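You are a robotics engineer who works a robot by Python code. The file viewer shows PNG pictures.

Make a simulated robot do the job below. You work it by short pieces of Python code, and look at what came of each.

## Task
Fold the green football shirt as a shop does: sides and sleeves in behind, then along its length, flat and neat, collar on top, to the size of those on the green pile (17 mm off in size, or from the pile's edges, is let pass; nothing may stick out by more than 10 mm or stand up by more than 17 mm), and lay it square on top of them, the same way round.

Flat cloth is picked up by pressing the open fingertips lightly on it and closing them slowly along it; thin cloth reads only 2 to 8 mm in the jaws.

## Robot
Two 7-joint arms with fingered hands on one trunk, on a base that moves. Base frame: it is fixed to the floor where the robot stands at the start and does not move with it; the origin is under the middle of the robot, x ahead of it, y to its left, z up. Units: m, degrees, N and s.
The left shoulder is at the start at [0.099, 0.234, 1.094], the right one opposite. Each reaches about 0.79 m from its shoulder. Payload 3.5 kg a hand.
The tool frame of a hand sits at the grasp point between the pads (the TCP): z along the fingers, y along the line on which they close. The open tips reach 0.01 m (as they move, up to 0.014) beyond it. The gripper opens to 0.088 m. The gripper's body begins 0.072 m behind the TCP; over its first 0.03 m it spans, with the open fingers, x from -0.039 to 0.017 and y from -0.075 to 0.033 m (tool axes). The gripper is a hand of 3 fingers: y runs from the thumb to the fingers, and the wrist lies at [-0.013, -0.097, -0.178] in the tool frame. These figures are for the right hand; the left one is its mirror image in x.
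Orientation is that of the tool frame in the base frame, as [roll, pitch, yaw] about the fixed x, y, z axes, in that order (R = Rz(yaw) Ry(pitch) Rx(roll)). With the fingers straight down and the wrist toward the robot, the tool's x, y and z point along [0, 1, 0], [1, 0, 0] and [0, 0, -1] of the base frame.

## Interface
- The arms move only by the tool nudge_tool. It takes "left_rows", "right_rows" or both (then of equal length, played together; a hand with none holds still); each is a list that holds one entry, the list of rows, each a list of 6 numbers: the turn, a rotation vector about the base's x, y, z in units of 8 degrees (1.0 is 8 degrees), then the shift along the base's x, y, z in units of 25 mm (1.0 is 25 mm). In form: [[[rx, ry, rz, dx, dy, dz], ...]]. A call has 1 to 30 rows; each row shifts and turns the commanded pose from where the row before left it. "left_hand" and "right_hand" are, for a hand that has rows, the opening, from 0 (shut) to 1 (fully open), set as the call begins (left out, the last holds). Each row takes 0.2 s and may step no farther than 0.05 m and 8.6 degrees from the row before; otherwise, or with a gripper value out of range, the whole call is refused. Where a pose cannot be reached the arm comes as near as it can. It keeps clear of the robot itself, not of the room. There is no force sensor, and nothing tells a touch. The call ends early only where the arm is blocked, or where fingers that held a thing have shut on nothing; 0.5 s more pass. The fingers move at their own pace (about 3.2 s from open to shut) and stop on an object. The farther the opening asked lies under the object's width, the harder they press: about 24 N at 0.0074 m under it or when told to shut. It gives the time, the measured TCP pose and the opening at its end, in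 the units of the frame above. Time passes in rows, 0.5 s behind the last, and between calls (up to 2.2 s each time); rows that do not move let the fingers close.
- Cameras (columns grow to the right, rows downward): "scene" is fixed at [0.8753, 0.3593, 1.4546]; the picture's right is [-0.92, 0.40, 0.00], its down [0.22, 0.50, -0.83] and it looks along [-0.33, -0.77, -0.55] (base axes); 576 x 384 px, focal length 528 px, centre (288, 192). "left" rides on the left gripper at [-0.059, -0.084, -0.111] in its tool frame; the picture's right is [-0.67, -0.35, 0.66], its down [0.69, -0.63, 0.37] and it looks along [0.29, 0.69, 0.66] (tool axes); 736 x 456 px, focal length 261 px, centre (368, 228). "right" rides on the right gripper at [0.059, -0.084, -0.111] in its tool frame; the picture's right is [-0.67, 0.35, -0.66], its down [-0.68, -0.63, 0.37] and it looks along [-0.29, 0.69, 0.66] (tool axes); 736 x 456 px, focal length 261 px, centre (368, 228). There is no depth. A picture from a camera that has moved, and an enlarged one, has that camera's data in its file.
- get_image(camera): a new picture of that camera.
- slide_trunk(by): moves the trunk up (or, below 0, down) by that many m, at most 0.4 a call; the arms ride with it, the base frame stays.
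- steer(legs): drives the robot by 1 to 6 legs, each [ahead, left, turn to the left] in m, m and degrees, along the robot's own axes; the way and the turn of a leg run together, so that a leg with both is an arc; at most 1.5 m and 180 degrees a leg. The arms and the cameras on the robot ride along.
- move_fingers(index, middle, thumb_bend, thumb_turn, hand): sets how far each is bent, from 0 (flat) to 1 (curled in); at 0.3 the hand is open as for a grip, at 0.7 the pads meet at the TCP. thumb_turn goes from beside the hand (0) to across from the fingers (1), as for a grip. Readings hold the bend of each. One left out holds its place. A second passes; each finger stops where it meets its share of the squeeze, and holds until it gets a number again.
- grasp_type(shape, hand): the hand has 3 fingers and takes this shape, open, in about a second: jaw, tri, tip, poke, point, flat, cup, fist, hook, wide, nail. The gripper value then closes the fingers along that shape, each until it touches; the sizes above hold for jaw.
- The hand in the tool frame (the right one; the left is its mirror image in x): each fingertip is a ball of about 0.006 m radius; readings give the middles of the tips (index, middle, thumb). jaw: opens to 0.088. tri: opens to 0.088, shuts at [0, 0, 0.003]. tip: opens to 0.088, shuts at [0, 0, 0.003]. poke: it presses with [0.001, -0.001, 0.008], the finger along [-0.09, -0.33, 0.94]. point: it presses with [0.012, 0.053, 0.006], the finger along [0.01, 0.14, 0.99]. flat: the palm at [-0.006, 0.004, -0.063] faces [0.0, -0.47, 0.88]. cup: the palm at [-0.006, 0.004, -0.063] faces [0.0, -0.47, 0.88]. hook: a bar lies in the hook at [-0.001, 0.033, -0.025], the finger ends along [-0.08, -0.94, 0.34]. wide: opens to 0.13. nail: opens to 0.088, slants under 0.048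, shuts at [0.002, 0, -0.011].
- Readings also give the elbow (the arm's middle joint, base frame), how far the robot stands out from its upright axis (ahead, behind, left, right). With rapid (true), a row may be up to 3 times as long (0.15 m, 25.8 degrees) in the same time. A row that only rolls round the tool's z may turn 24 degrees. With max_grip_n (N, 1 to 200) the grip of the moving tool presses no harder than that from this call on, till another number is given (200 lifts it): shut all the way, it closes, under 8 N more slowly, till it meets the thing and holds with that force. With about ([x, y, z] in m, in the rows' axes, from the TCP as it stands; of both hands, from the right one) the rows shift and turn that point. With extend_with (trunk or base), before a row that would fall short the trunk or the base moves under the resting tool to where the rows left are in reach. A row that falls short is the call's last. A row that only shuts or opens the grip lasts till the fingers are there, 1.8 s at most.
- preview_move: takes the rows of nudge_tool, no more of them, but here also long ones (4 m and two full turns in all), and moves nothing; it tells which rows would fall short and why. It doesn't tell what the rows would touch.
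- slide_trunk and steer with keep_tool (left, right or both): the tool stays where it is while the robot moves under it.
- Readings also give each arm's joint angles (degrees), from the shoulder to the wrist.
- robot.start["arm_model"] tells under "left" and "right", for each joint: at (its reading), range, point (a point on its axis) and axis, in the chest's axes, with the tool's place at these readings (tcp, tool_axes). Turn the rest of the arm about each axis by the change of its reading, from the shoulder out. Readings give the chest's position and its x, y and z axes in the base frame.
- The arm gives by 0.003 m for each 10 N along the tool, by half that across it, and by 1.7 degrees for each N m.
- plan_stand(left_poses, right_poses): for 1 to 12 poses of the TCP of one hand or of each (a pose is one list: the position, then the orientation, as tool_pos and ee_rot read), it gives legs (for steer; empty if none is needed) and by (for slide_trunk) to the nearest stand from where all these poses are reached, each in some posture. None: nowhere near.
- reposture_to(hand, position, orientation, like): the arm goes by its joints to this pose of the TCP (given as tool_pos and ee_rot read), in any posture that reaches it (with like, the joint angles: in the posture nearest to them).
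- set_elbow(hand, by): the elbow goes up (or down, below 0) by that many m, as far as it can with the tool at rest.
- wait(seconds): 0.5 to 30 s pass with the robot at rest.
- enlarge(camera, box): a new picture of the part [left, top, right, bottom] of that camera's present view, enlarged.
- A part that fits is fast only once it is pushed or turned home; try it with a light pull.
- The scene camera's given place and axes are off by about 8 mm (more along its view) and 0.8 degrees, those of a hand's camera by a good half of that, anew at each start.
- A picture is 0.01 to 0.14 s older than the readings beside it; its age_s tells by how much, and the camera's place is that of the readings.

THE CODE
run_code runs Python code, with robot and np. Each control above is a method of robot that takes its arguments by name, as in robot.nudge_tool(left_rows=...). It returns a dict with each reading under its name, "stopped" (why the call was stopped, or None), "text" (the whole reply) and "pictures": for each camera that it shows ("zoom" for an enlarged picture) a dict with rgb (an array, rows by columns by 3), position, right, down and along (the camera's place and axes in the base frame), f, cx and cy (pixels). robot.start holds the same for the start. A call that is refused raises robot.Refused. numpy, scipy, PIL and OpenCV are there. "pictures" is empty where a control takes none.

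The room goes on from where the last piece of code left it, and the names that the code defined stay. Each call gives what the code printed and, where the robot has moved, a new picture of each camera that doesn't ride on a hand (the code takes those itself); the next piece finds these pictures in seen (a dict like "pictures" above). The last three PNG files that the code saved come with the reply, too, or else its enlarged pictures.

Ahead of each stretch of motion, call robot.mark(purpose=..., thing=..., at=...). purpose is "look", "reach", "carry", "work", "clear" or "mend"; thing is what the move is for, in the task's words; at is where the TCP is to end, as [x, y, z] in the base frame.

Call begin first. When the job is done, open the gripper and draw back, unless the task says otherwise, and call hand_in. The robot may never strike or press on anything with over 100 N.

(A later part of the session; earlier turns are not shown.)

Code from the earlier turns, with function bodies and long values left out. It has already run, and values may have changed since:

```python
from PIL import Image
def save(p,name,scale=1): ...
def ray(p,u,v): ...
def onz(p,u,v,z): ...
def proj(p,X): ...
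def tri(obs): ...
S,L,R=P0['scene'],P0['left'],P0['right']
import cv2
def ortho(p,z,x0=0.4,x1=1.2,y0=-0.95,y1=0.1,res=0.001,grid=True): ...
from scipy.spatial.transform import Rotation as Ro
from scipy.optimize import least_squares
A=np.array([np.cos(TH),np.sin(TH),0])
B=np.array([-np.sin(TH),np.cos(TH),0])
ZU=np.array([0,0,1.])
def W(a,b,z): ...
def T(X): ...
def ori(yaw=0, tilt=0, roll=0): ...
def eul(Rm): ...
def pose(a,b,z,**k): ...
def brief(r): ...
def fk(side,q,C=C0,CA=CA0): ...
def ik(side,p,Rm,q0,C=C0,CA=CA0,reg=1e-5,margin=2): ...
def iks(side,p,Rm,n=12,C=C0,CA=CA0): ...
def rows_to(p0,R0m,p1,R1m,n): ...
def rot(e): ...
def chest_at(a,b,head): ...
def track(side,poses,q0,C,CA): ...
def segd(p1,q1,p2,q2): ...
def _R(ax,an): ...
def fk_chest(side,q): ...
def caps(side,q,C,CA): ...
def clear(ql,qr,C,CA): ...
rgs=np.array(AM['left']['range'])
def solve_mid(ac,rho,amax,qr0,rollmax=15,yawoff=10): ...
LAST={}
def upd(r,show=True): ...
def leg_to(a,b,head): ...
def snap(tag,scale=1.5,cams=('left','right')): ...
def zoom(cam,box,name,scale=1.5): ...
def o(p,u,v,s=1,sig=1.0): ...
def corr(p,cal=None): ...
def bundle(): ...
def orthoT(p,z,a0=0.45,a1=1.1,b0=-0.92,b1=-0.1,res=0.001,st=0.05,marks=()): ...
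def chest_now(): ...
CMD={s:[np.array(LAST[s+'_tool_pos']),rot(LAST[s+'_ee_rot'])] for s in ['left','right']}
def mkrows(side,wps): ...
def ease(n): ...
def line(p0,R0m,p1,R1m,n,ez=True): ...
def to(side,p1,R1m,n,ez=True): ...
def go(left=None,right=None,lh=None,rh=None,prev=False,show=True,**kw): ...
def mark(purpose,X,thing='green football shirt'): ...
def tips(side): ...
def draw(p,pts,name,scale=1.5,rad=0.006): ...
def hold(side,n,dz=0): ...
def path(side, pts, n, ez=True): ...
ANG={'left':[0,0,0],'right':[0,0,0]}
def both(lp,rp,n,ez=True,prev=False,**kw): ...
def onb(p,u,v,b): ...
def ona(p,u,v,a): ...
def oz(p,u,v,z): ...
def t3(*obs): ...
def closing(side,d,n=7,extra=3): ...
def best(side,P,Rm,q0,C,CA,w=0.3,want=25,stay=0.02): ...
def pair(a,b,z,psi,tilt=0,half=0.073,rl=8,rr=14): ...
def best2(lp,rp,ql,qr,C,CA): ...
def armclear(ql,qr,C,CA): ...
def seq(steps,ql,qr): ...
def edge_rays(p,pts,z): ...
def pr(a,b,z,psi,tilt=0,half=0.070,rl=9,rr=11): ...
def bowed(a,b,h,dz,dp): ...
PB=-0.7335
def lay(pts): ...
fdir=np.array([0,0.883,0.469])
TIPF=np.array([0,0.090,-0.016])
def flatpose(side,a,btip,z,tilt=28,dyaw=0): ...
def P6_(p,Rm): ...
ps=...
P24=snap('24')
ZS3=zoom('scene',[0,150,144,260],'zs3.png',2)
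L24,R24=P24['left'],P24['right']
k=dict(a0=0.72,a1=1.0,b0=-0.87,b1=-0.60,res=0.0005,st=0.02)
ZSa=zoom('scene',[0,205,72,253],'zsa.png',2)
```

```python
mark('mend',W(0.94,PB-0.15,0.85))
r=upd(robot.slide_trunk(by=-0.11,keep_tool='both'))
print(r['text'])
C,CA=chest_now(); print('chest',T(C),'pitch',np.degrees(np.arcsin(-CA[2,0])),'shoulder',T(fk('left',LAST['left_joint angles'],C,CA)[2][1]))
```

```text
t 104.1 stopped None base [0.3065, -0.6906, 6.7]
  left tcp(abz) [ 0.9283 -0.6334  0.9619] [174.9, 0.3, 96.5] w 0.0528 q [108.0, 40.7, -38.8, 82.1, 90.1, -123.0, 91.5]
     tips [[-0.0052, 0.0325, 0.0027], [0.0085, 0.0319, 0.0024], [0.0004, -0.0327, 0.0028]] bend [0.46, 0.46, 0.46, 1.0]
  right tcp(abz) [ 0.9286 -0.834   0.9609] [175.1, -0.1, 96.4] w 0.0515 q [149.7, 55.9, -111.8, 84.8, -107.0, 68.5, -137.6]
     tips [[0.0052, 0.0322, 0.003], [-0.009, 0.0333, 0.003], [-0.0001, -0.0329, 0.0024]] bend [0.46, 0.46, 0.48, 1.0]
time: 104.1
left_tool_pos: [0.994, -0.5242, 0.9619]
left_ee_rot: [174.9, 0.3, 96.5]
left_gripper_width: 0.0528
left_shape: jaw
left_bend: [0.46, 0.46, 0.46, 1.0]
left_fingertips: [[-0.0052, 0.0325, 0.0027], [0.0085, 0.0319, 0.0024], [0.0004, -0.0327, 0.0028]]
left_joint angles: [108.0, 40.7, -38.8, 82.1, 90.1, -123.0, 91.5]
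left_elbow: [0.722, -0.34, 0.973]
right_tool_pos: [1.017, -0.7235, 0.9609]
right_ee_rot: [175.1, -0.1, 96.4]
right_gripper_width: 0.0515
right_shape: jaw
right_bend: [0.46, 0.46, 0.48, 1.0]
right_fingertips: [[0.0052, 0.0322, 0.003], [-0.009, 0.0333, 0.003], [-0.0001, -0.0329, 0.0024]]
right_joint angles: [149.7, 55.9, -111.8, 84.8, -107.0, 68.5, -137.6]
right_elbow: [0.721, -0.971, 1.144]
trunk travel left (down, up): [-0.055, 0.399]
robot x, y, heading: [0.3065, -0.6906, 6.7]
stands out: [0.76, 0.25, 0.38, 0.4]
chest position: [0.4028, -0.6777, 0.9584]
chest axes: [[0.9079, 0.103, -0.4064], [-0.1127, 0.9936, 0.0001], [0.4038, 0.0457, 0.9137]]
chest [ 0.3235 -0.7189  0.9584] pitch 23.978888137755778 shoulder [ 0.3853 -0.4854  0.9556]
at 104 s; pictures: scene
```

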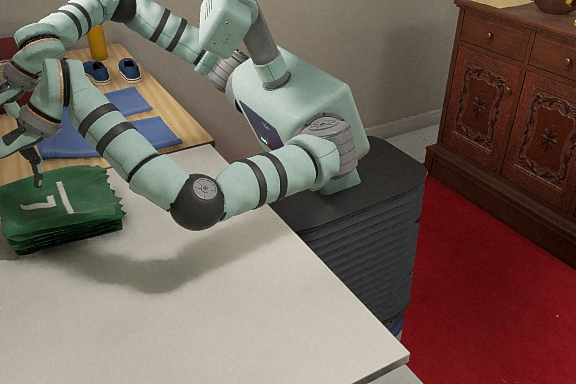

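```python
C,CA=chest_now()
for s in ['left','right']: CMD[s][0]=np.array(LAST[s+'_tool_pos'])
def bestz(side,P,Rm,q0,C,CA,zel=1.0):
    def f(q):
        pp,RR,pts=fk(side,q,C,CA); mg=np.minimum(q-rgs[:,0],rgs[:,1]-q)
        return np.concatenate([3000*(pp-P),600*Ro.from_matrix(RR@Rm.T).as_rotvec(),0.3*np.maximum(0,20-mg),0.005*(q-np.array(q0)),[100*max(0,zel-pts[3][2])]])
    r=least_squares(f,np.clip(q0,rgs[:,0]+1,rgs[:,1]-1),bounds=(rgs[:,0],rgs[:,1]),max_nfev=80)
    return r.x,np.linalg.norm(r.fun[:6])/3000
for tl in [28,20]:
    for s,sg in [('left',1),('right',-1)]:
        q=np.array([110,35,-50,40,140,-90,-30.])
        for a,db,z in [(0.94,0.13,0.90),(0.94,0.11,0.855),(0.94,0.022,0.855),(0.958,0.022,0.85),(0.958,0.11,0.85),(0.85,0.022,0.98),(0.72,0.022,1.07)]:
            p,Rm=flatpose(s,a,PB+sg*db,z,tl); q,e=bestz(s,p,Rm,q,C,CA,0.97); pts=fk(s,q,C,CA)[2]
            print(tl,s,(a,db,z),round(e,4),np.round(q).astype(int).tolist(),'elbow',np.round(T(pts[3]),2),'wrist',np.round(T(pts[5]),2),np.round(T(pts[6]),2))
```

```text
28 left (0.94, 0.13, 0.9) 0.0002 [95, 41, -20, 31, 149, -119, -39] elbow [ 0.67 -0.39  0.92] wrist [ 0.95 -0.36  0.96] [ 0.95 -0.41  0.93]
28 left (0.94, 0.11, 0.855) 0.0002 [92, 41, -30, 33, 152, -109, -48] elbow [ 0.67 -0.39  0.9 ] wrist [ 0.95 -0.38  0.91] [ 0.95 -0.43  0.89]
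28 left (0.94, 0.022, 0.855) 0.0001 [95, 39, -46, 41, 155, -91, -51] elbow [ 0.67 -0.41  0.9 ] wrist [ 0.95 -0.47  0.91] [ 0.95 -0.52  0.89]
28 left (0.958, 0.022, 0.85) 0.0003 [100, 29, -31, 19, 146, -103, -54] elbow [ 0.68 -0.46  0.92] wrist [ 0.97 -0.47  0.91] [ 0.97 -0.52  0.88]
28 left (0.958, 0.11, 0.85) 0.0048 [100, 34, -22, 11, 144, -116, -54] elbow [ 0.68 -0.43  0.93] wrist [ 0.96 -0.38  0.91] [ 0.96 -0.43  0.88]
28 left (0.85, 0.022, 0.98) 0.0001 [95, 60, -46, 80, 155, -77, -31] elbow [ 0.64 -0.32  0.95] wrist [ 0.86 -0.47  1.04] [ 0.86 -0.52  1.01]
28 left (0.72, 0.022, 1.07) 0.0 [92, 69, -27, 108, 150, -76, -3] elbow [ 0.6  -0.27  0.96] wrist [ 0.73 -0.47  1.13] [ 0.73 -0.52  1.1 ]
28 right (0.94, 0.13, 0.9) 0.0002 [99, 41, -12, 19, 145, -128, -40] elbow [ 0.67 -1.04  0.94] wrist [ 0.95 -1.1   0.96] [ 0.95 -1.05  0.93]
28 right (0.94, 0.11, 0.855) 0.0003 [93, 40, -20, 25, 148, -119, -47] elbow [ 0.67 -1.04  0.9 ] wrist [ 0.95 -1.08  0.91] [ 0.95 -1.03  0.89]
28 right (0.94, 0.022, 0.855) 0.0001 [93, 41, -42, 40, 155, -96, -50] elbow [ 0.67 -1.04  0.9 ] wrist [ 0.95 -1.    0.91] [ 0.95 -0.95  0.89]
28 right (0.958, 0.022, 0.85) 0.0001 [101, 30, -26, 13, 144, -109, -55] elbow [ 0.68 -0.98  0.92] wrist [ 0.97 -1.    0.91] [ 0.97 -0.95  0.88]
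28 right (0.958, 0.11, 0.85) 0.0092 [99, 37, -20, 11, 145, -119, -54] elbow [ 0.68 -1.02  0.93] wrist [ 0.96 -1.08  0.91] [ 0.96 -1.03  0.88]
28 right (0.85, 0.022, 0.98) 0.0001 [93, 62, -42, 80, 157, -82, -31] elbow [ 0.63 -1.13  0.94] wrist [ 0.86 -1.    1.04] [ 0.86 -0.95  1.01]
28 right (0.72, 0.022, 1.07) 0.0 [87, 72, -22, 108, 154, -80, -5] elbow [ 0.59 -1.18  0.96] wrist [ 0.73 -1.    1.13] [ 0.73 -0.95  1.1 ]
20 left (0.94, 0.13, 0.9) 0.0001 [99, 43, -27, 32, 148, -119, -37] elbow [ 0.67 -0.39  0.94] wrist [ 0.95 -0.37  0.99] [ 0.95 -0.42  0.96]
20 left (0.94, 0.11, 0.855) 0.0001 [95, 44, -38, 36, 152, -108, -45] elbow [ 0.67 -0.38  0.92] wrist [ 0.95 -0.39  0.94] [ 0.95 -0.44  0.91]
20 left (0.94, 0.022, 0.855) 0.0001 [99, 41, -51, 42, 153, -92, -46] elbow [ 0.68 -0.41  0.92] wrist [ 0.95 -0.48  0.94] [ 0.95 -0.53  0.91]
20 left (0.958, 0.022, 0.85) 0.0001 [102, 32, -41, 24, 147, -101, -49] elbow [ 0.68 -0.45  0.93] wrist [ 0.97 -0.48  0.94] [ 0.97 -0.53  0.91]
20 left (0.958, 0.11, 0.85) 0.0023 [104, 35, -30, 12, 144, -116, -52] elbow [ 0.68 -0.44  0.95] wrist [ 0.97 -0.39  0.94] [ 0.97 -0.44  0.91]
20 left (0.85, 0.022, 0.98) 0.0 [99, 58, -44, 78, 150, -87, -21] elbow [ 0.64 -0.33  0.96] wrist [ 0.86 -0.48  1.07] [ 0.86 -0.53  1.04]
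20 left (0.72, 0.022, 1.07) 0.0 [96, 63, -23, 105, 149, -92, 10] elbow [ 0.62 -0.3   0.96] wrist [ 0.73 -0.48  1.16] [ 0.73 -0.53  1.13]
20 right (0.94, 0.13, 0.9) 0.0001 [101, 43, -20, 23, 145, -128, -37] elbow [ 0.67 -1.04  0.95] wrist [ 0.95 -1.09  0.99] [ 0.95 -1.05  0.96]
20 right (0.94, 0.11, 0.855) 0.0001 [95, 44, -31, 30, 149, -116, -44] elbow [ 0.67 -1.05  0.92] wrist [ 0.95 -1.07  0.94] [ 0.95 -1.03  0.91]
20 right (0.94, 0.022, 0.855) 0.0001 [97, 43, -48, 42, 153, -96, -46] elbow [ 0.67 -1.04  0.92] wrist [ 0.95 -0.99  0.94] [ 0.95 -0.94  0.91]
20 right (0.958, 0.022, 0.85) 0.0002 [102, 33, -37, 22, 146, -106, -49] elbow [ 0.68 -0.99  0.93] wrist [ 0.97 -0.99  0.94] [ 0.97 -0.94  0.91]
20 right (0.958, 0.11, 0.85) 0.0063 [103, 38, -29, 11, 145, -119, -52] elbow [ 0.68 -1.01  0.95] wrist [ 0.96 -1.07  0.94] [ 0.96 -1.03  0.91]
20 right (0.85, 0.022, 0.98) 0.0 [96, 60, -40, 78, 153, -92, -21] elbow [ 0.64 -1.12  0.95] wrist [ 0.86 -0.99  1.07] [ 0.86 -0.94  1.04]
20 right (0.72, 0.022, 1.07) 0.0 [92, 67, -19, 104, 154, -96, 8] elbow [ 0.61 -1.15  0.96] wrist [ 0.73 -0.99  1.16] [ 0.73 -0.94  1.13]
at 104 s; pictures: none, as the robot has not moved
```

```python
print('case corner',oz(S,76,99,0.80),'case left',oz(S,0,114,0.80),'shoes',oz(S,103,84,0.8),oz(S,133,82,0.8),'bottle',oz(S,99,60,0.8),'shorts',oz(S,42,159,0.8),oz(S,182,143,0.8))
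q0=np.array(LAST['right_joint angles']); qL=np.array(LAST['left_joint angles'])
for tgt in [(0.78,-0.90,0.99,10,50),(0.82,-0.90,0.97,15,70)]:
    q1,e=bestz('right',W(*tgt[:3]),ori(tilt=tgt[3],yaw=tgt[4]),[95,60,-35,90,120,-95,20],C,CA,1.0); print(tgt,np.round(q1),e)
    for s in np.linspace(0,1,11):
        q=q0+(q1-q0)*s; p,Rm,pts=fk('right',q,C,CA)
        print('  ',round(s,1),np.round(T(p),2),np.round(Rm[:,2],1),'wrist',np.round(T(pts[5]),2),'clear %.3f'%clear(qL,q,C,CA))
```

```text
case corner [ 0.7125 -1.3743  0.8   ] case left [ 0.9254 -1.3689  0.8   ] shoes [ 0.6107 -1.458   0.8   ] [ 0.5207 -1.4278  0.8   ] bottle [ 0.5667 -1.6994  0.8   ] shorts [ 0.8625 -1.0316  0.8   ] [ 0.5316 -0.9424  0.8   ]
(0.78, -0.9, 0.99, 10, 50) [ 95.  83. -31. 110. 129. -86.  32.] 4.1308019116002464e-08
   0.0 [ 0.93 -0.83  0.96] [ 0.1  0.  -1. ] wrist [ 0.81 -0.85  1.13] clear 0.032
   0.1 [ 0.89 -0.74  0.97] [-0.2  0.5 -0.8] wrist [ 0.81 -0.85  1.12] clear 0.024
   0.2 [ 0.86 -0.69  1.03] [-0.3  0.9 -0.3] wrist [ 0.8  -0.86  1.12] clear -0.002
   0.3 [ 0.86 -0.68  1.1 ] [-0.2  1.   0.2] wrist [ 0.8  -0.87  1.12] clear -0.005
   0.4 [ 0.89 -0.71  1.16] [0.2 0.7 0.6] wrist [ 0.79 -0.88  1.12] clear 0.033
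   0.5 [ 0.92 -0.77  1.18] [0.6 0.4 0.7] wrist [ 0.78 -0.9   1.12] clear 0.075
   0.6 [ 0.95 -0.83  1.16] [0.9 0.1 0.4] wrist [ 0.77 -0.92  1.12] clear 0.109
   0.7 [ 0.95 -0.87  1.11] [ 1.  -0.  -0.1] wrist [ 0.76 -0.94  1.13] clear 0.131
   0.8 [ 0.92 -0.89  1.06] [ 0.8 -0.  -0.5] wrist [ 0.74 -0.97  1.14] clear 0.144
   0.9 [ 0.86 -0.9   1.01] [ 0.5  0.1 -0.9] wrist [ 0.73 -0.99  1.14] clear 0.155
   1.0 [ 0.78 -0.9   0.99] [ 0.1  0.1 -1. ] wrist [ 0.71 -1.    1.15] clear 0.174
(0.82, -0.9, 0.97, 15, 70) [ 98.  80. -43.  95. 146. -80.  -6.] 7.384543759630285e-06
   0.0 [ 0.93 -0.83  0.96] [ 0.1  0.  -1. ] wrist [ 0.81 -0.85  1.13] clear 0.032
   0.1 [ 0.89 -0.75  0.97] [-0.2  0.5 -0.8] wrist [ 0.82 -0.85  1.12] clear 0.026
   0.2 [ 0.88 -0.7   1.02] [-0.3  0.9 -0.4] wrist [ 0.82 -0.87  1.12] clear 0.013
   0.3 [ 0.89 -0.69  1.09] [-0.2  1.   0.2] wrist [ 0.82 -0.88  1.11] clear 0.010
   0.4 [ 0.92 -0.73  1.15] [0.2 0.8 0.6] wrist [ 0.82 -0.9   1.11] clear 0.055
   0.5 [ 0.97 -0.79  1.16] [0.6 0.4 0.7] wrist [ 0.82 -0.92  1.11] clear 0.100
   0.6 [ 1.   -0.86  1.13] [0.9 0.1 0.4] wrist [ 0.81 -0.94  1.11] clear 0.138
   0.7 [ 1.   -0.9   1.07] [ 1.  -0.  -0.1] wrist [ 0.81 -0.96  1.11] clear 0.162
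   0.8 [ 0.96 -0.91  1.01] [ 0.8 -0.  -0.5] wrist [ 0.8  -0.99  1.11] clear 0.171
   0.9 [ 0.9  -0.91  0.97] [ 0.5  0.1 -0.9] wrist [ 0.79 -1.01  1.11] clear 0.172
   1.0 [ 0.82 -0.9   0.97] [ 0.1  0.3 -1. ] wrist [ 0.78 -1.04  1.12] clear 0.175
at 104 s; pictures: none, as the robot has not moved
```

```python
def fl(side,a,btip,z,tilt=22,dy=0,roll=0,tip=None):
    # waypoint that puts the middle between the flat fingertips at (a,btip,z); dy>0 turns the fingers a little ahead
    yaw=(-90+dy) if side=='left' else (90-dy)
    Rm=ori(yaw=yaw,tilt=tilt,roll=roll); t=TIPS2[side] if tip is None else tip
    return tuple(T(W(a,btip,z)-Rm@t))+(tilt,yaw,roll)
TIPS2={'left':TIPF,'right':TIPF}
wp=[(0.925,-0.56,0.94,14,-45,0),fl('left',0.935,PB+0.15,0.89,20,4)]
r=both(wp,None,16,prev=True)
if 'short' not in r['text']:
    mark('mend',W(*wp[-1][:3]))
    r=upd(robot.grasp_type(shape='flat',hand='left'))
    ft=np.array(r['left_fingertips']); TIPS2['left']=(ft[0]+ft[1])/2; TIPS2['right']=TIPS2['left']*[-1,1,1]; print(TIPS2)
    wp=[(0.915,-0.57,0.95,12,-45,0),fl('left',0.935,PB+0.15,0.89,20,4)]
    r=both(wp,None,16,prev=True)
```

```text
every row is in reach
left fingertips at the last pose, as now bent (base frame): [[0.982, -0.427, 0.851], [0.996, -0.425, 0.851], [0.976, -0.366, 0.829]]
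t 105.0 stopped None base [0.3065, -0.6906, 6.7]
  left tcp(abz) [ 0.9288 -0.6334  0.961 ] [174.9, 0.3, 96.5] w 0.0806 q [107.9, 40.7, -38.8, 82.0, 90.1, -122.9, 91.5]
     tips [[-0.0093, 0.0774, -0.016], [0.0092, 0.0833, -0.0108], [-0.0401, 0.0453, -0.0387]] bend [0.05, 0.05, 0.34, 0.1]
  right tcp(abz) [ 0.929  -0.8339  0.9598] [175.1, -0.1, 96.4] w 0.0515 q [149.6, 55.9, -111.8, 84.8, -107.0, 68.5, -137.6]
     tips [[0.0052, 0.0322, 0.003], [-0.009, 0.0333, 0.003], [-0.0001, -0.0329, 0.0024]] bend [0.46, 0.46, 0.48, 1.0]
{'left': array([-0.    ,  0.0804, -0.0134]), 'right': array([ 0.    ,  0.0804, -0.0134])}
every row is in reach
left fingertips at the last pose, as now bent (base frame): [[0.986, -0.471, 0.89], [1.006, -0.476, 0.888], [0.949, -0.439, 0.901]]
at 105 s; pictures: scene
```

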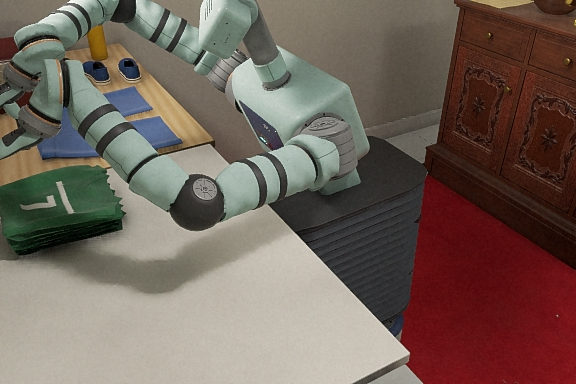

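```python
r=upd(robot.move_fingers(index=0.0,middle=0.0,thumb_bend=0.0,thumb_turn=0.0,hand='left'))
ft=np.array(r['left_fingertips']); ndir=np.array([0,-0.469,0.883]); print('along f',ft@fdir,'along n',ft@ndir)
TIPS2['left']=(ft[0]+ft[1])/2; TIPS2['right']=TIPS2['left']*[-1,1,1]
wp=[(0.915,-0.57,0.95,12,-45,0),fl('left',0.935,PB+0.15,0.885,20,4)]
r=both(wp,None,16,prev=True)
if 'short' not in r['text']:
    both(wp,None,16)
    print([T(t) for t in tips('left')],'elbow',T(LAST['left_elbow']))
    P25=snap('25',cams=('left',))
    ZS3=zoom('scene',[0,150,240,330],'zs3.png',2)
```

```text
t 106.3 stopped None base [0.3066, -0.6906, 6.7]
  left tcp(abz) [ 0.9288 -0.6334  0.9607] [174.9, 0.3, 96.5] w 0.1238 q [107.9, 40.7, -38.8, 82.0, 90.0, -122.9, 91.5]
     tips [[-0.01, 0.0805, -0.0206], [0.0096, 0.0877, -0.0157], [-0.0899, -0.0226, -0.0671]] bend [0.0, 0.0, 0.33, 0.07]
  right tcp(abz) [ 0.9291 -0.8339  0.9595] [175.1, -0.1, 96.4] w 0.0515 q [149.6, 55.9, -111.8, 84.8, -107.0, 68.4, -137.6]
     tips [[0.0052, 0.0322, 0.003], [-0.009, 0.0333, 0.003], [-0.0001, -0.0329, 0.0024]] bend [0.46, 0.46, 0.48, 1.0]
along f [ 0.0614  0.0701 -0.0514] along n [-0.0559 -0.055  -0.0486]
every row is in reach
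left fingertips at the last pose, as now bent (base frame): [[0.985, -0.472, 0.885], [1.007, -0.477, 0.883], [0.886, -0.375, 0.893]]
t 110.0 stopped None base [0.3066, -0.6906, 6.7]
  left tcp(abz) [ 0.9308 -0.5099  0.8374] [159.9, 0.1, 10.3] w 0.1392 q [87.5, 41.5, -5.9, 46.8, 134.6, -122.9, -26.2]
     tips [[-0.01, 0.0805, -0.0206], [0.0096, 0.0877, -0.0157], [-0.0901, -0.0387, -0.0752]] bend [0.0, 0.0, 0.0, 0.02]
  right tcp(abz) [ 0.9291 -0.8336  0.9595] [175.2, 0.0, 96.4] w 0.0515 q [149.8, 56.0, -111.8, 84.8, -107.0, 68.6, -137.7]
     tips [[0.0052, 0.0322, 0.003], [-0.009, 0.0333, 0.003], [-0.0001, -0.0329, 0.0024]] bend [0.46, 0.46, 0.48, 1.0]
   left measured - commanded (mm) [ 0.6  0.9 -1.8] deg [-0.1  0.1 -0.2]
[array([ 0.9254, -0.579 ,  0.8844]), array([ 0.9455, -0.5861,  0.8823]), array([ 0.8368, -0.4539,  0.8949])] elbow [ 0.657  -0.3728  0.883 ]
at 110 s; pictures: scene, left_25.png, zs3.png
```

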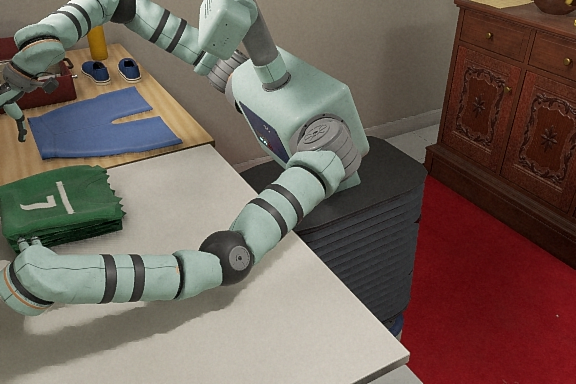

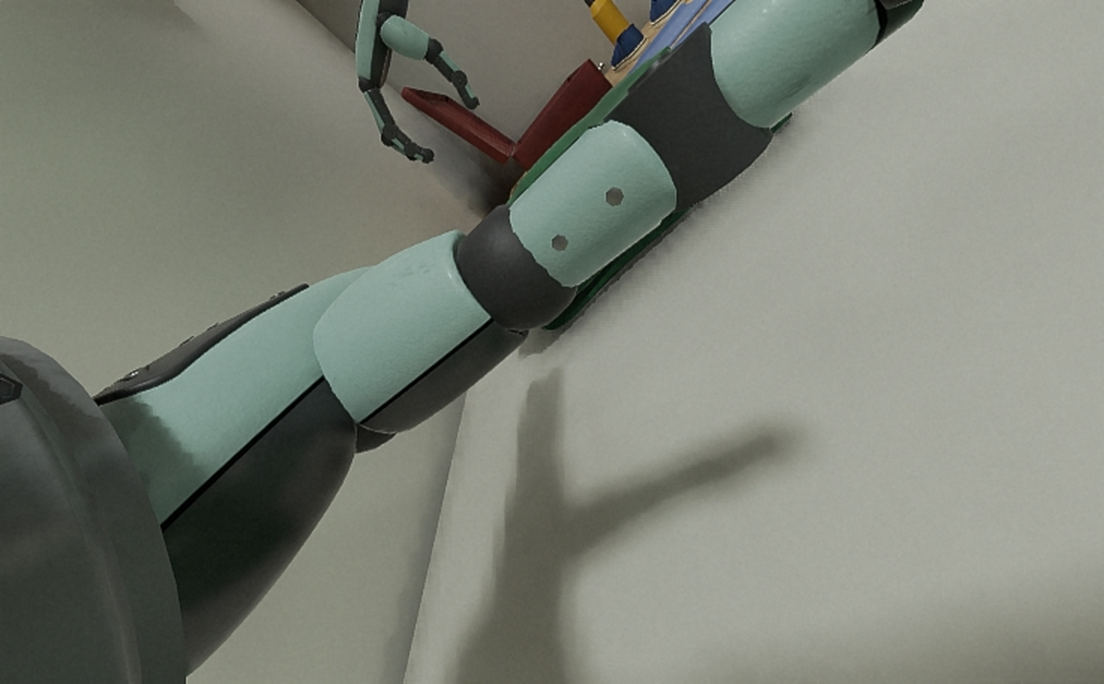

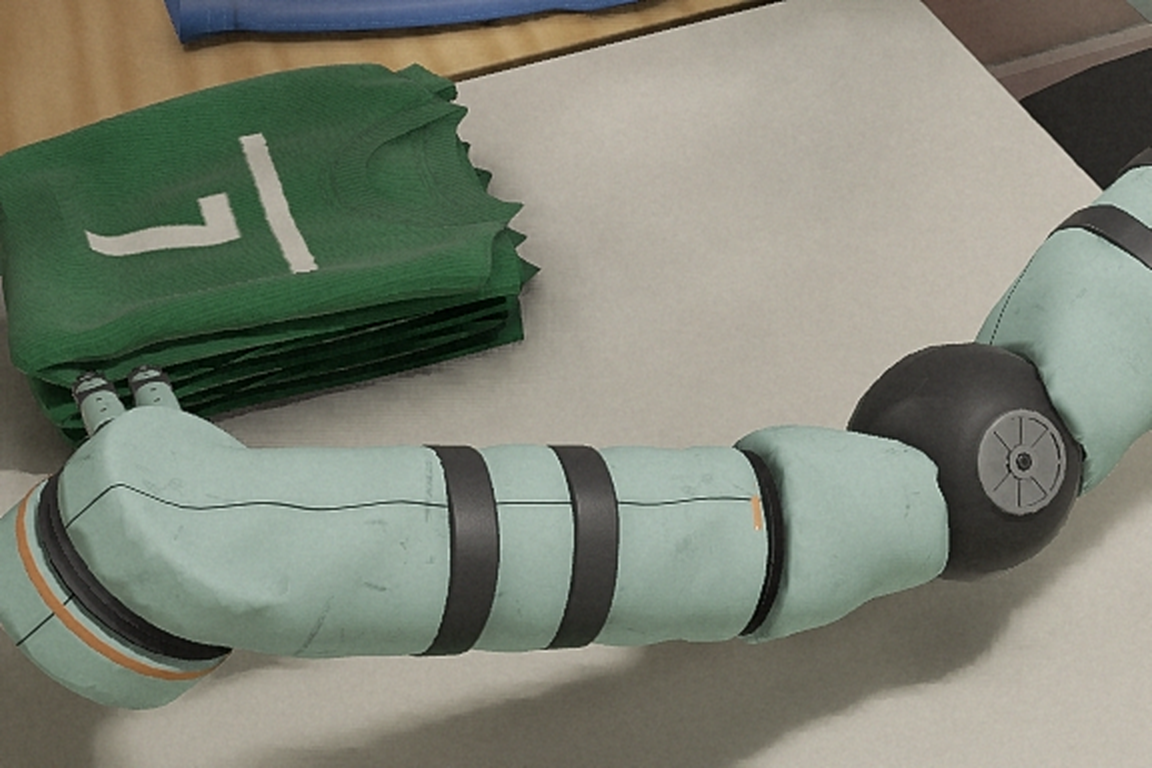

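```python
r=upd(robot.move_fingers(thumb_turn=0.28,hand='left'),False)
r=upd(robot.set_elbow(hand='left',by=0.045),False)
print([T(t) for t in tips('left')],'elbow',T(LAST['left_elbow']),LAST['left_joint angles'],r['stopped'])
tgt=(0.80,-0.91,0.98,14,62)
q1,e=bestz('right',W(*tgt[:3]),ori(tilt=tgt[3],yaw=tgt[4]),[98,80,-40,100,140,-82,5],C,CA,1.0); print(np.round(q1),e)
mark('mend',W(0.93,PB-0.22,0.84))
r=upd(robot.reposture_to(hand='right',position=[float(v) for v in W(*tgt[:3])],orientation=[float(v) for v in eul(ori(tilt=tgt[3],yaw=tgt[4]))],like=[float(v) for v in q1]))
CMD['right']=[W(*tgt[:3]),ori(tilt=tgt[3],yaw=tgt[4])]; ANG['right']=[tgt[3],tgt[4],0]
P26=snap('26')
```

```text
[array([ 0.9256, -0.5794,  0.8851]), array([ 0.9458, -0.5864,  0.8829]), array([ 0.8481, -0.4513,  0.864 ])] elbow [ 0.6468 -0.3384  0.924 ] [93.4, 54.0, -41.2, 47.4, 155.9, -103.2, -40.5] None
[ 95.  85. -38. 103. 140. -78.   6.] 1.4379654049061779e-08
t 116.5 stopped None base [0.3066, -0.6906, 6.7]
  left tcp(abz) [ 0.931  -0.5108  0.8374] [160.0, 0.2, 10.3] w 0.137 q [93.2, 53.6, -41.0, 46.9, 155.7, -103.4, -40.7]
     tips [[-0.01, 0.0805, -0.0206], [0.0096, 0.0877, -0.0157], [-0.0784, -0.0519, -0.0462]] bend [0.0, 0.0, 0.03, 0.26]
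  right tcp(abz) [ 0.8001 -0.9103  0.9794] [166.0, -0.2, 158.2] w 0.0515 q [95.5, 85.5, -39.3, 103.4, 139.8, -76.4, 5.7]
     tips [[0.0052, 0.0322, 0.003], [-0.009, 0.0333, 0.003], [-0.0001, -0.0329, 0.0024]] bend [0.46, 0.46, 0.48, 1.0]
at 116 s; pictures: scene, left_26.png, right_26.png
```

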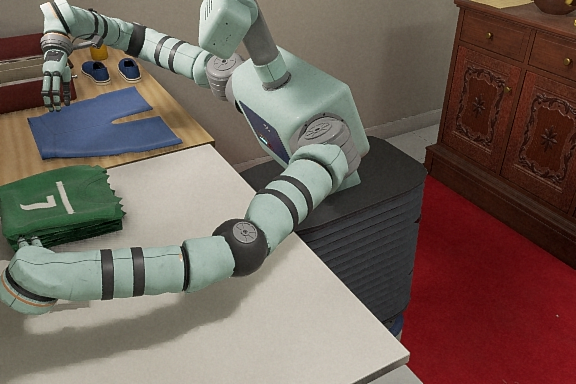

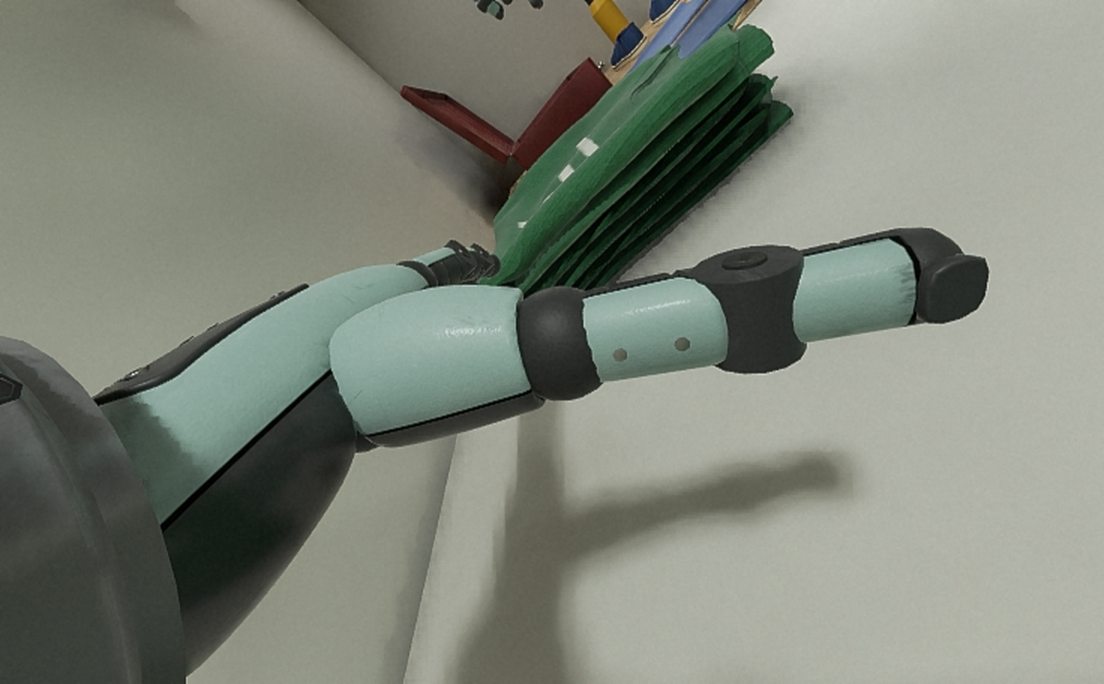

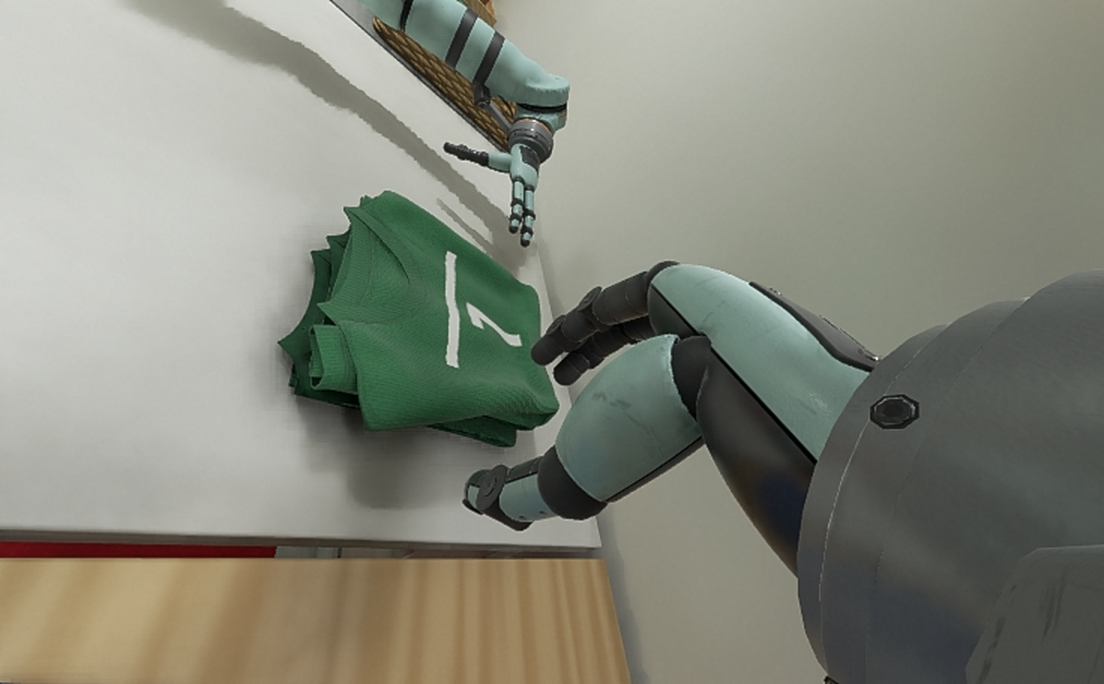

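```python
ZR26=zoom('right',[170,110,390,320],'zr26.png',1.5); R26=P26['right']; L26=P26['left']
r=upd(robot.move_fingers(index=0.0,middle=0.0,thumb_bend=0.0,thumb_turn=0.34,hand='right'),False)
wp=[fl('right',0.90,PB-0.145,0.95,17,12),fl('right',0.935,PB-0.15,0.88,20,4)]
r=both(None,wp,14,prev=True)
if 'short' not in r['text']:
    both(None,wp,14)
    print([T(t) for t in tips('right')],'elbow',T(LAST['right_elbow']))
    P27=snap('27',cams=('right',))
    ZR27=zoom('right',[200,80,460,260],'zr27.png',1.5)
```

```text
every row is in reach
right fingertips at the last pose, as now bent (base frame): [[1.021, -0.78, 0.873], [1.038, -0.775, 0.868], [1.002, -0.91, 0.822]]
t 121.0 stopped None base [0.3066, -0.6906, 6.7]
  left tcp(abz) [ 0.9307 -0.5106  0.838 ] [160.0, 0.1, 10.4] w 0.137 q [93.2, 53.8, -41.0, 47.2, 155.7, -103.3, -40.6]
     tips [[-0.01, 0.0805, -0.0206], [0.0096, 0.0877, -0.0157], [-0.0784, -0.0519, -0.0462]] bend [0.0, 0.0, 0.02, 0.26]
  right tcp(abz) [ 0.9305 -0.9569  0.8337] [160.0, 0.1, -177.6] w 0.1373 q [89.7, 50.2, -24.4, 42.8, 147.8, -114.9, -35.9]
     tips [[0.0091, 0.081, -0.021], [-0.0087, 0.0889, -0.0167], [0.0725, -0.0568, -0.0397]] bend [0.0, 0.0, 0.08, 0.37]
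   right measured - commanded (mm) [ 0.3 -0.7 -0.5] deg [ 0.  -0.1 -0.1]
[array([ 0.9262, -0.8875,  0.8811]), array([ 0.9446, -0.8799,  0.8798]), array([ 0.8533, -1.0185,  0.8515])] elbow [ 0.6473 -1.0933  0.908 ]
at 121 s; pictures: scene, zr26.png, right_27.png, zr27.png
```

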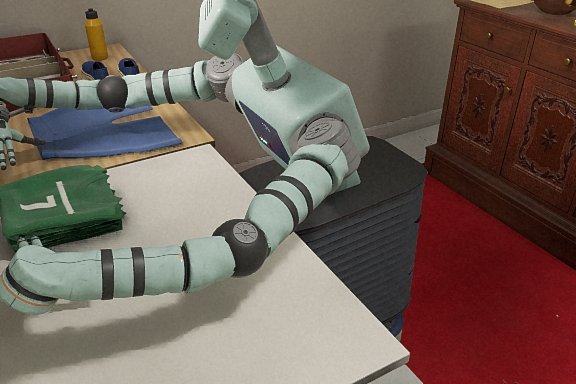

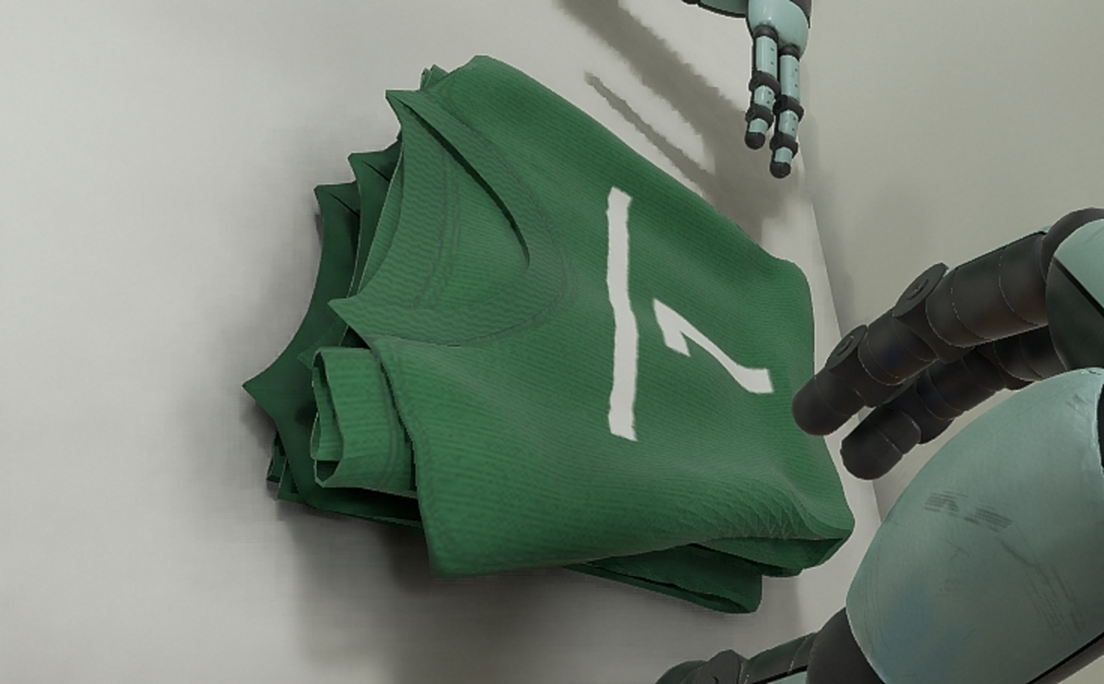

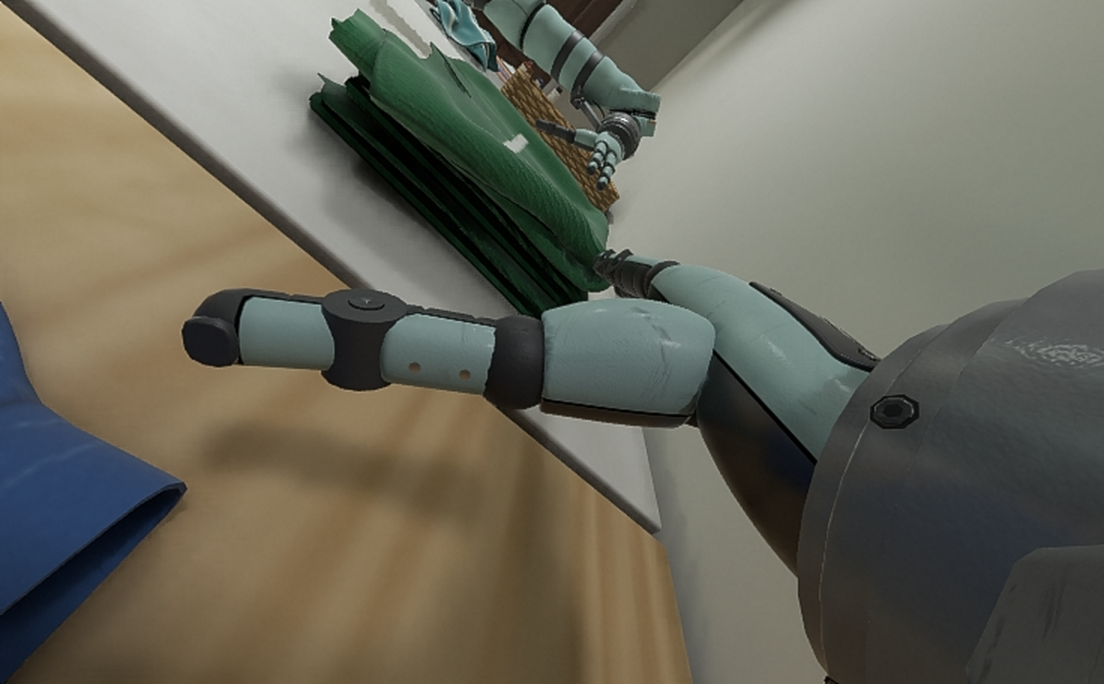

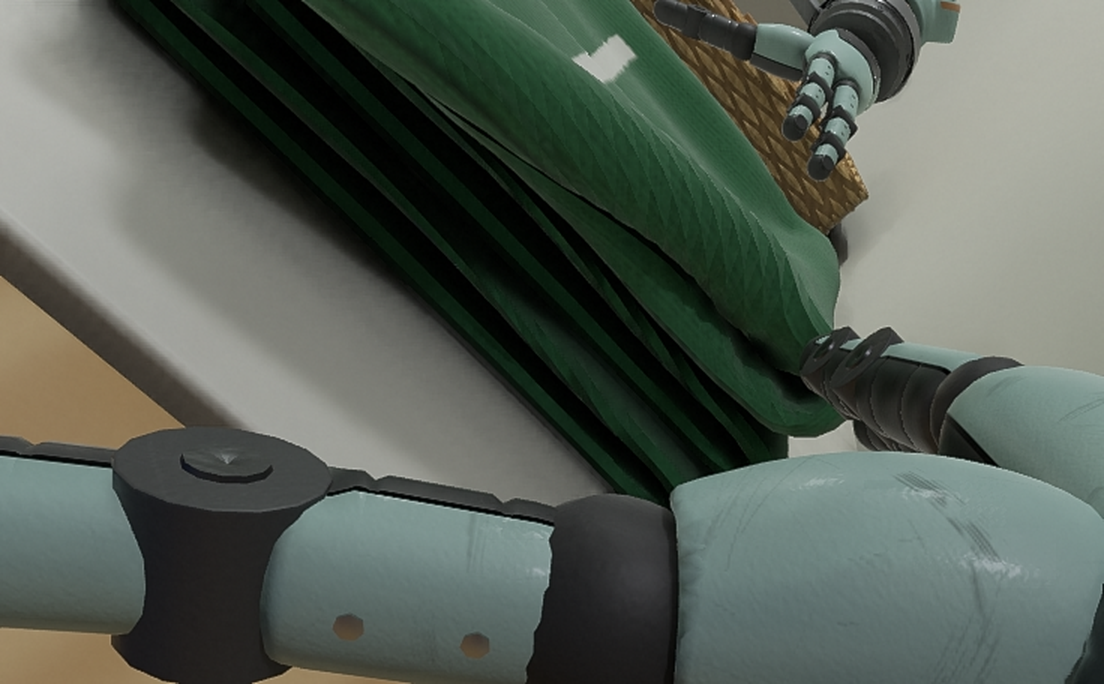

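```python
def side_view(p,b,a0=0.86,a1=0.99,z0=0.80,z1=0.90,res=0.00017,marks=(),gain=1.6):
    p=corr(p); as_=a0+res*(np.arange(int((a1-a0)/res))+.5); zs=z1-res*(np.arange(int((z1-z0)/res))+.5)
    Zz,Aa=np.meshgrid(zs,as_,indexing='ij'); Wd=Aa[...,None]*A+b*B+Zz[...,None]*ZU
    uv=proj(p,Wd).astype(np.float32)
    im=cv2.remap(p['rgb'].astype(np.uint8),uv[...,0]-0.5,uv[...,1]-0.5,cv2.INTER_CUBIC)
    im=(255*(im/255.)**(1/gain)).astype(np.uint8); ov=im.copy(); tx=[]
    for a in np.arange(np.ceil(a0*100)/100,a1,0.01):
        c=int((a-a0)/res); cv2.line(ov,(c,0),(c,im.shape[0]),(255,255,0),1); tx.append((f'{a:.2f}',(c+2,12)))
    for z in np.arange(np.ceil(z0*100)/100,z1,0.01):
        r_=int((z1-z)/res); cv2.line(ov,(0,r_),(im.shape[1],r_),(255,255,0),1); tx.append((f'{z:.2f}',(2,r_-2)))
    im=cv2.addWeighted(im,0.8,ov,0.2,0)
    for t,xy in tx: cv2.putText(im,t,xy,0,0.4,(255,0,255),1)
    for X in marks: X=T(X); cv2.circle(im,(int((X[0]-a0)/res),int((z1-X[2])/res)),int(0.006/res),(255,0,0),1)
    return im
ZL27=zoom('left',[300,100,460,220],'zl27.png',1.5)
ZS27=zoom('scene',[0,205,96,269],'zs27.png',1.5)
Image.fromarray(np.vstack([np.hstack([side_view(ZR27,-0.82),side_view(ZR26,-0.82)]),np.hstack([side_view(ZL27,-0.641),side_view(ZSa,-0.641)])])).save('sv.png')
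```

```text
at 121 s; pictures: zl27.png, zs27.png, sv.png
```

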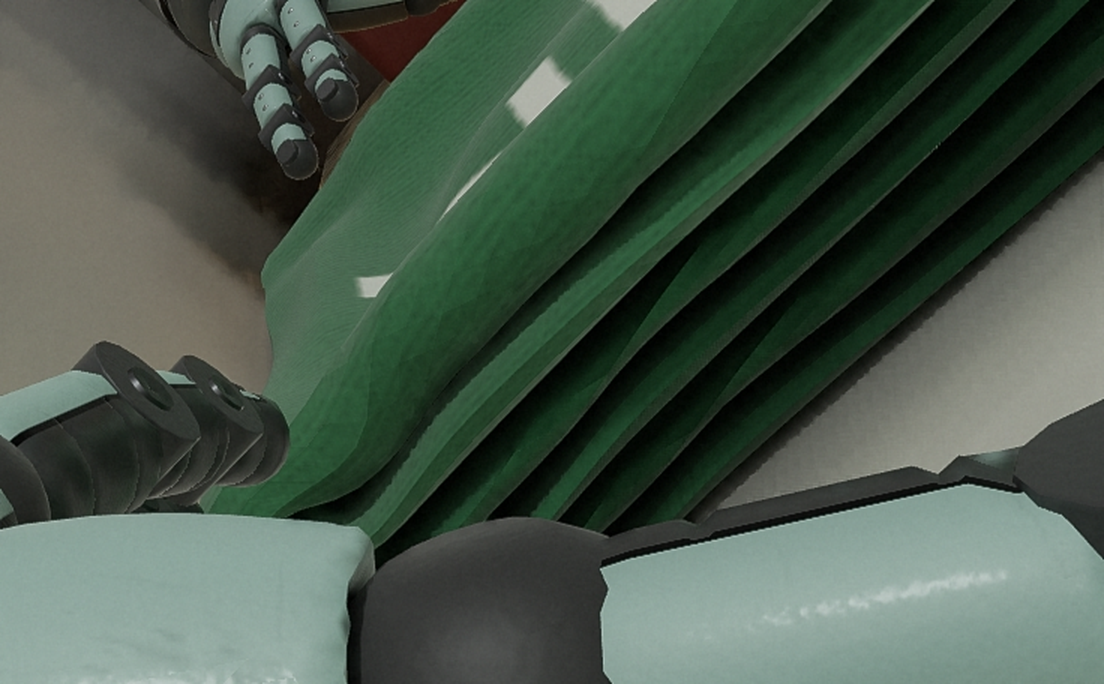

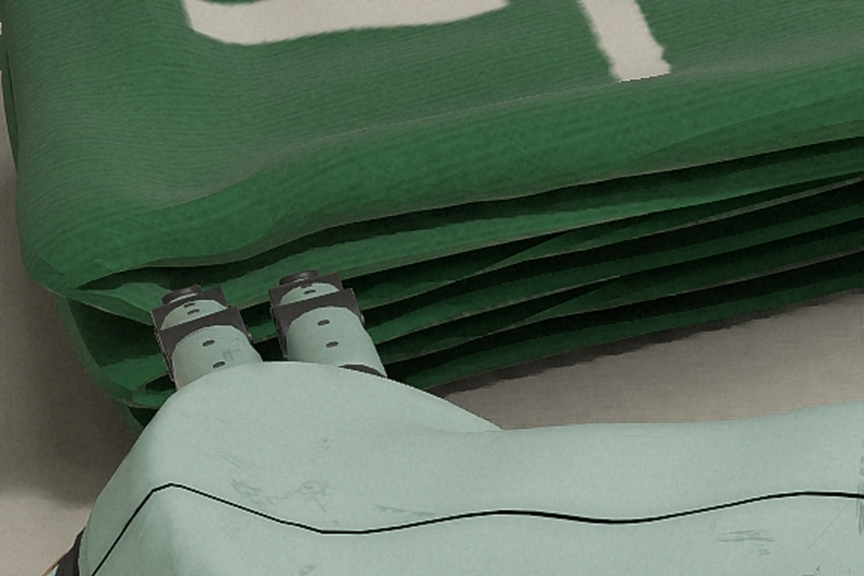

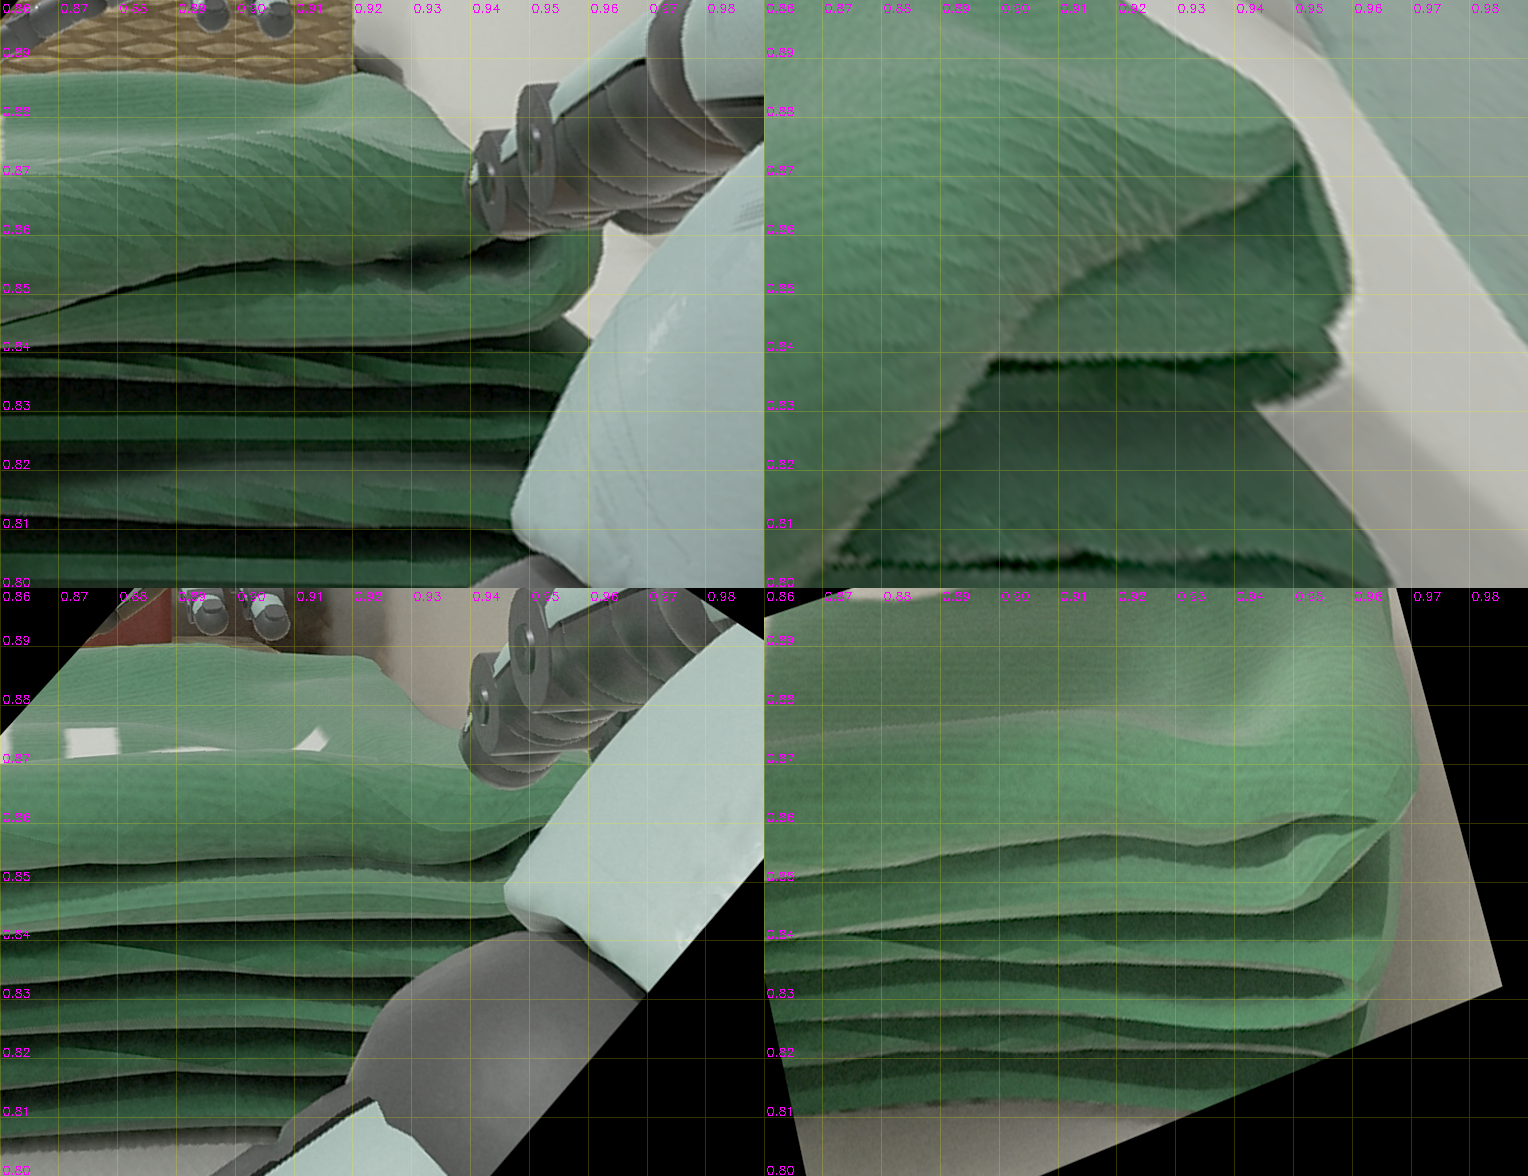

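```python
MID={s:np.array(LAST[s+'_fingertips'][1]) for s in ['left','right']}
def fm(side,a,b,z,tilt=22,dy=0,roll=0): return fl(side,a,b,z,tilt,dy,roll,tip=MID[side])
CMD['left'][0]=np.array(LAST['left_tool_pos'])
def sim(lw,rw):
    C,CA=chest_now()
    for s,w in [('left',lw),('right',rw)]:
        q=np.array(LAST[s+'_joint angles'])
        for x in w:
            q,e=ik(s,W(*x[:3]),ori(tilt=x[3],yaw=x[4],roll=x[5]),q,C,CA,reg=2e-5,margin=0.5)
            print('  ',s,round(e,4),np.round(q).astype(int).tolist(),'elbow',np.round(T(fk(s,q,C,CA)[2][3]),3))
lw=[fm('left',0.928,-0.622,0.8525,22,2)]; rw=[fm('right',0.928,-0.842,0.8545,22,2)]
sim(lw+[fm('left',0.94,-0.712,0.856,22,0)],rw+[fm('right',0.94,-0.752,0.857,22,0)])
r=both(lw+[fm('left',0.94,-0.712,0.856,22,0)],rw+[fm('right',0.94,-0.752,0.857,22,0)],16,prev=True)
def look(tag):
    global ZLs,ZRs,ZSs
    for s in ['left','right']: print(s,[np.round(T(t),4) for t in tips(s)],'elbow z',LAST[s+'_elbow'][2])
    ZLs=zoom('left',[260,70,480,215],f'zl{tag}.png',1.3); ZRs=zoom('right',[256,70,476,215],f'zr{tag}.png',1.3); ZSs=zoom('scene',[0,155,150,262],f'zs{tag}.png',1.8)
if 'short' not in r['text']:
    both(lw,rw,8); look('28')
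```

```text
left 0.0 [88, 52, -40, 55, 153, -96, -43] elbow [ 0.643 -0.336  0.896]
   left 0.0 [94, 41, -43, 49, 147, -91, -43] elbow [ 0.67  -0.397  0.902]
   right 0.0 [84, 48, -23, 51, 146, -109, -37] elbow [ 0.643 -1.091  0.877]
   right 0.0 [90, 38, -27, 47, 139, -102, -38] elbow [ 0.667 -1.037  0.882]
every row is in reach
left fingertips at the last pose, as now bent (base frame): [[0.994, -0.595, 0.858], [1.015, -0.602, 0.856], [0.911, -0.471, 0.831]]
right fingertips at the last pose, as now bent (base frame): [[1.001, -0.652, 0.858], [1.019, -0.641, 0.857], [0.954, -0.792, 0.824]]
t 123.0 stopped None base [0.3066, -0.6906, 6.7]
  left tcp(abz) [ 0.9154 -0.5472  0.8049] [157.9, 0.0, 8.4] w 0.137 q [84.8, 50.0, -32.1, 56.2, 147.7, -99.1, -39.6]
     tips [[-0.01, 0.0805, -0.0206], [0.0096, 0.0877, -0.0157], [-0.0784, -0.0519, -0.0462]] bend [0.0, 0.0, 0.02, 0.26]
  right tcp(abz) [ 0.9166 -0.9183  0.8057] [158.1, -0.2, -175.8] w 0.1373 q [83.1, 48.3, -23.1, 52.9, 145.1, -107.7, -36.6]
     tips [[0.0091, 0.081, -0.021], [-0.0087, 0.0889, -0.0167], [0.0725, -0.0568, -0.0397]] bend [0.0, 0.0, 0.08, 0.37]
   left measured - commanded (mm) [-0.3 -0.3 -0.2] deg [-0.1 -0.  -0.1]
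   right measured - commanded (mm) [-0.  -0.4 -0. ] deg [-0.1  0.2 -0.3]
left [array([ 0.9077, -0.6144,  0.8543]), array([ 0.9275, -0.6222,  0.8524]), array([ 0.8349, -0.4844,  0.8282])] elbow z 0.882
right [array([ 0.9104, -0.8506,  0.8554]), array([ 0.9286, -0.8424,  0.8543]), array([ 0.8415, -0.9828,  0.8216])] elbow z 0.875
at 123 s; pictures: scene, zl28.png, zr28.png, zs28.png
```

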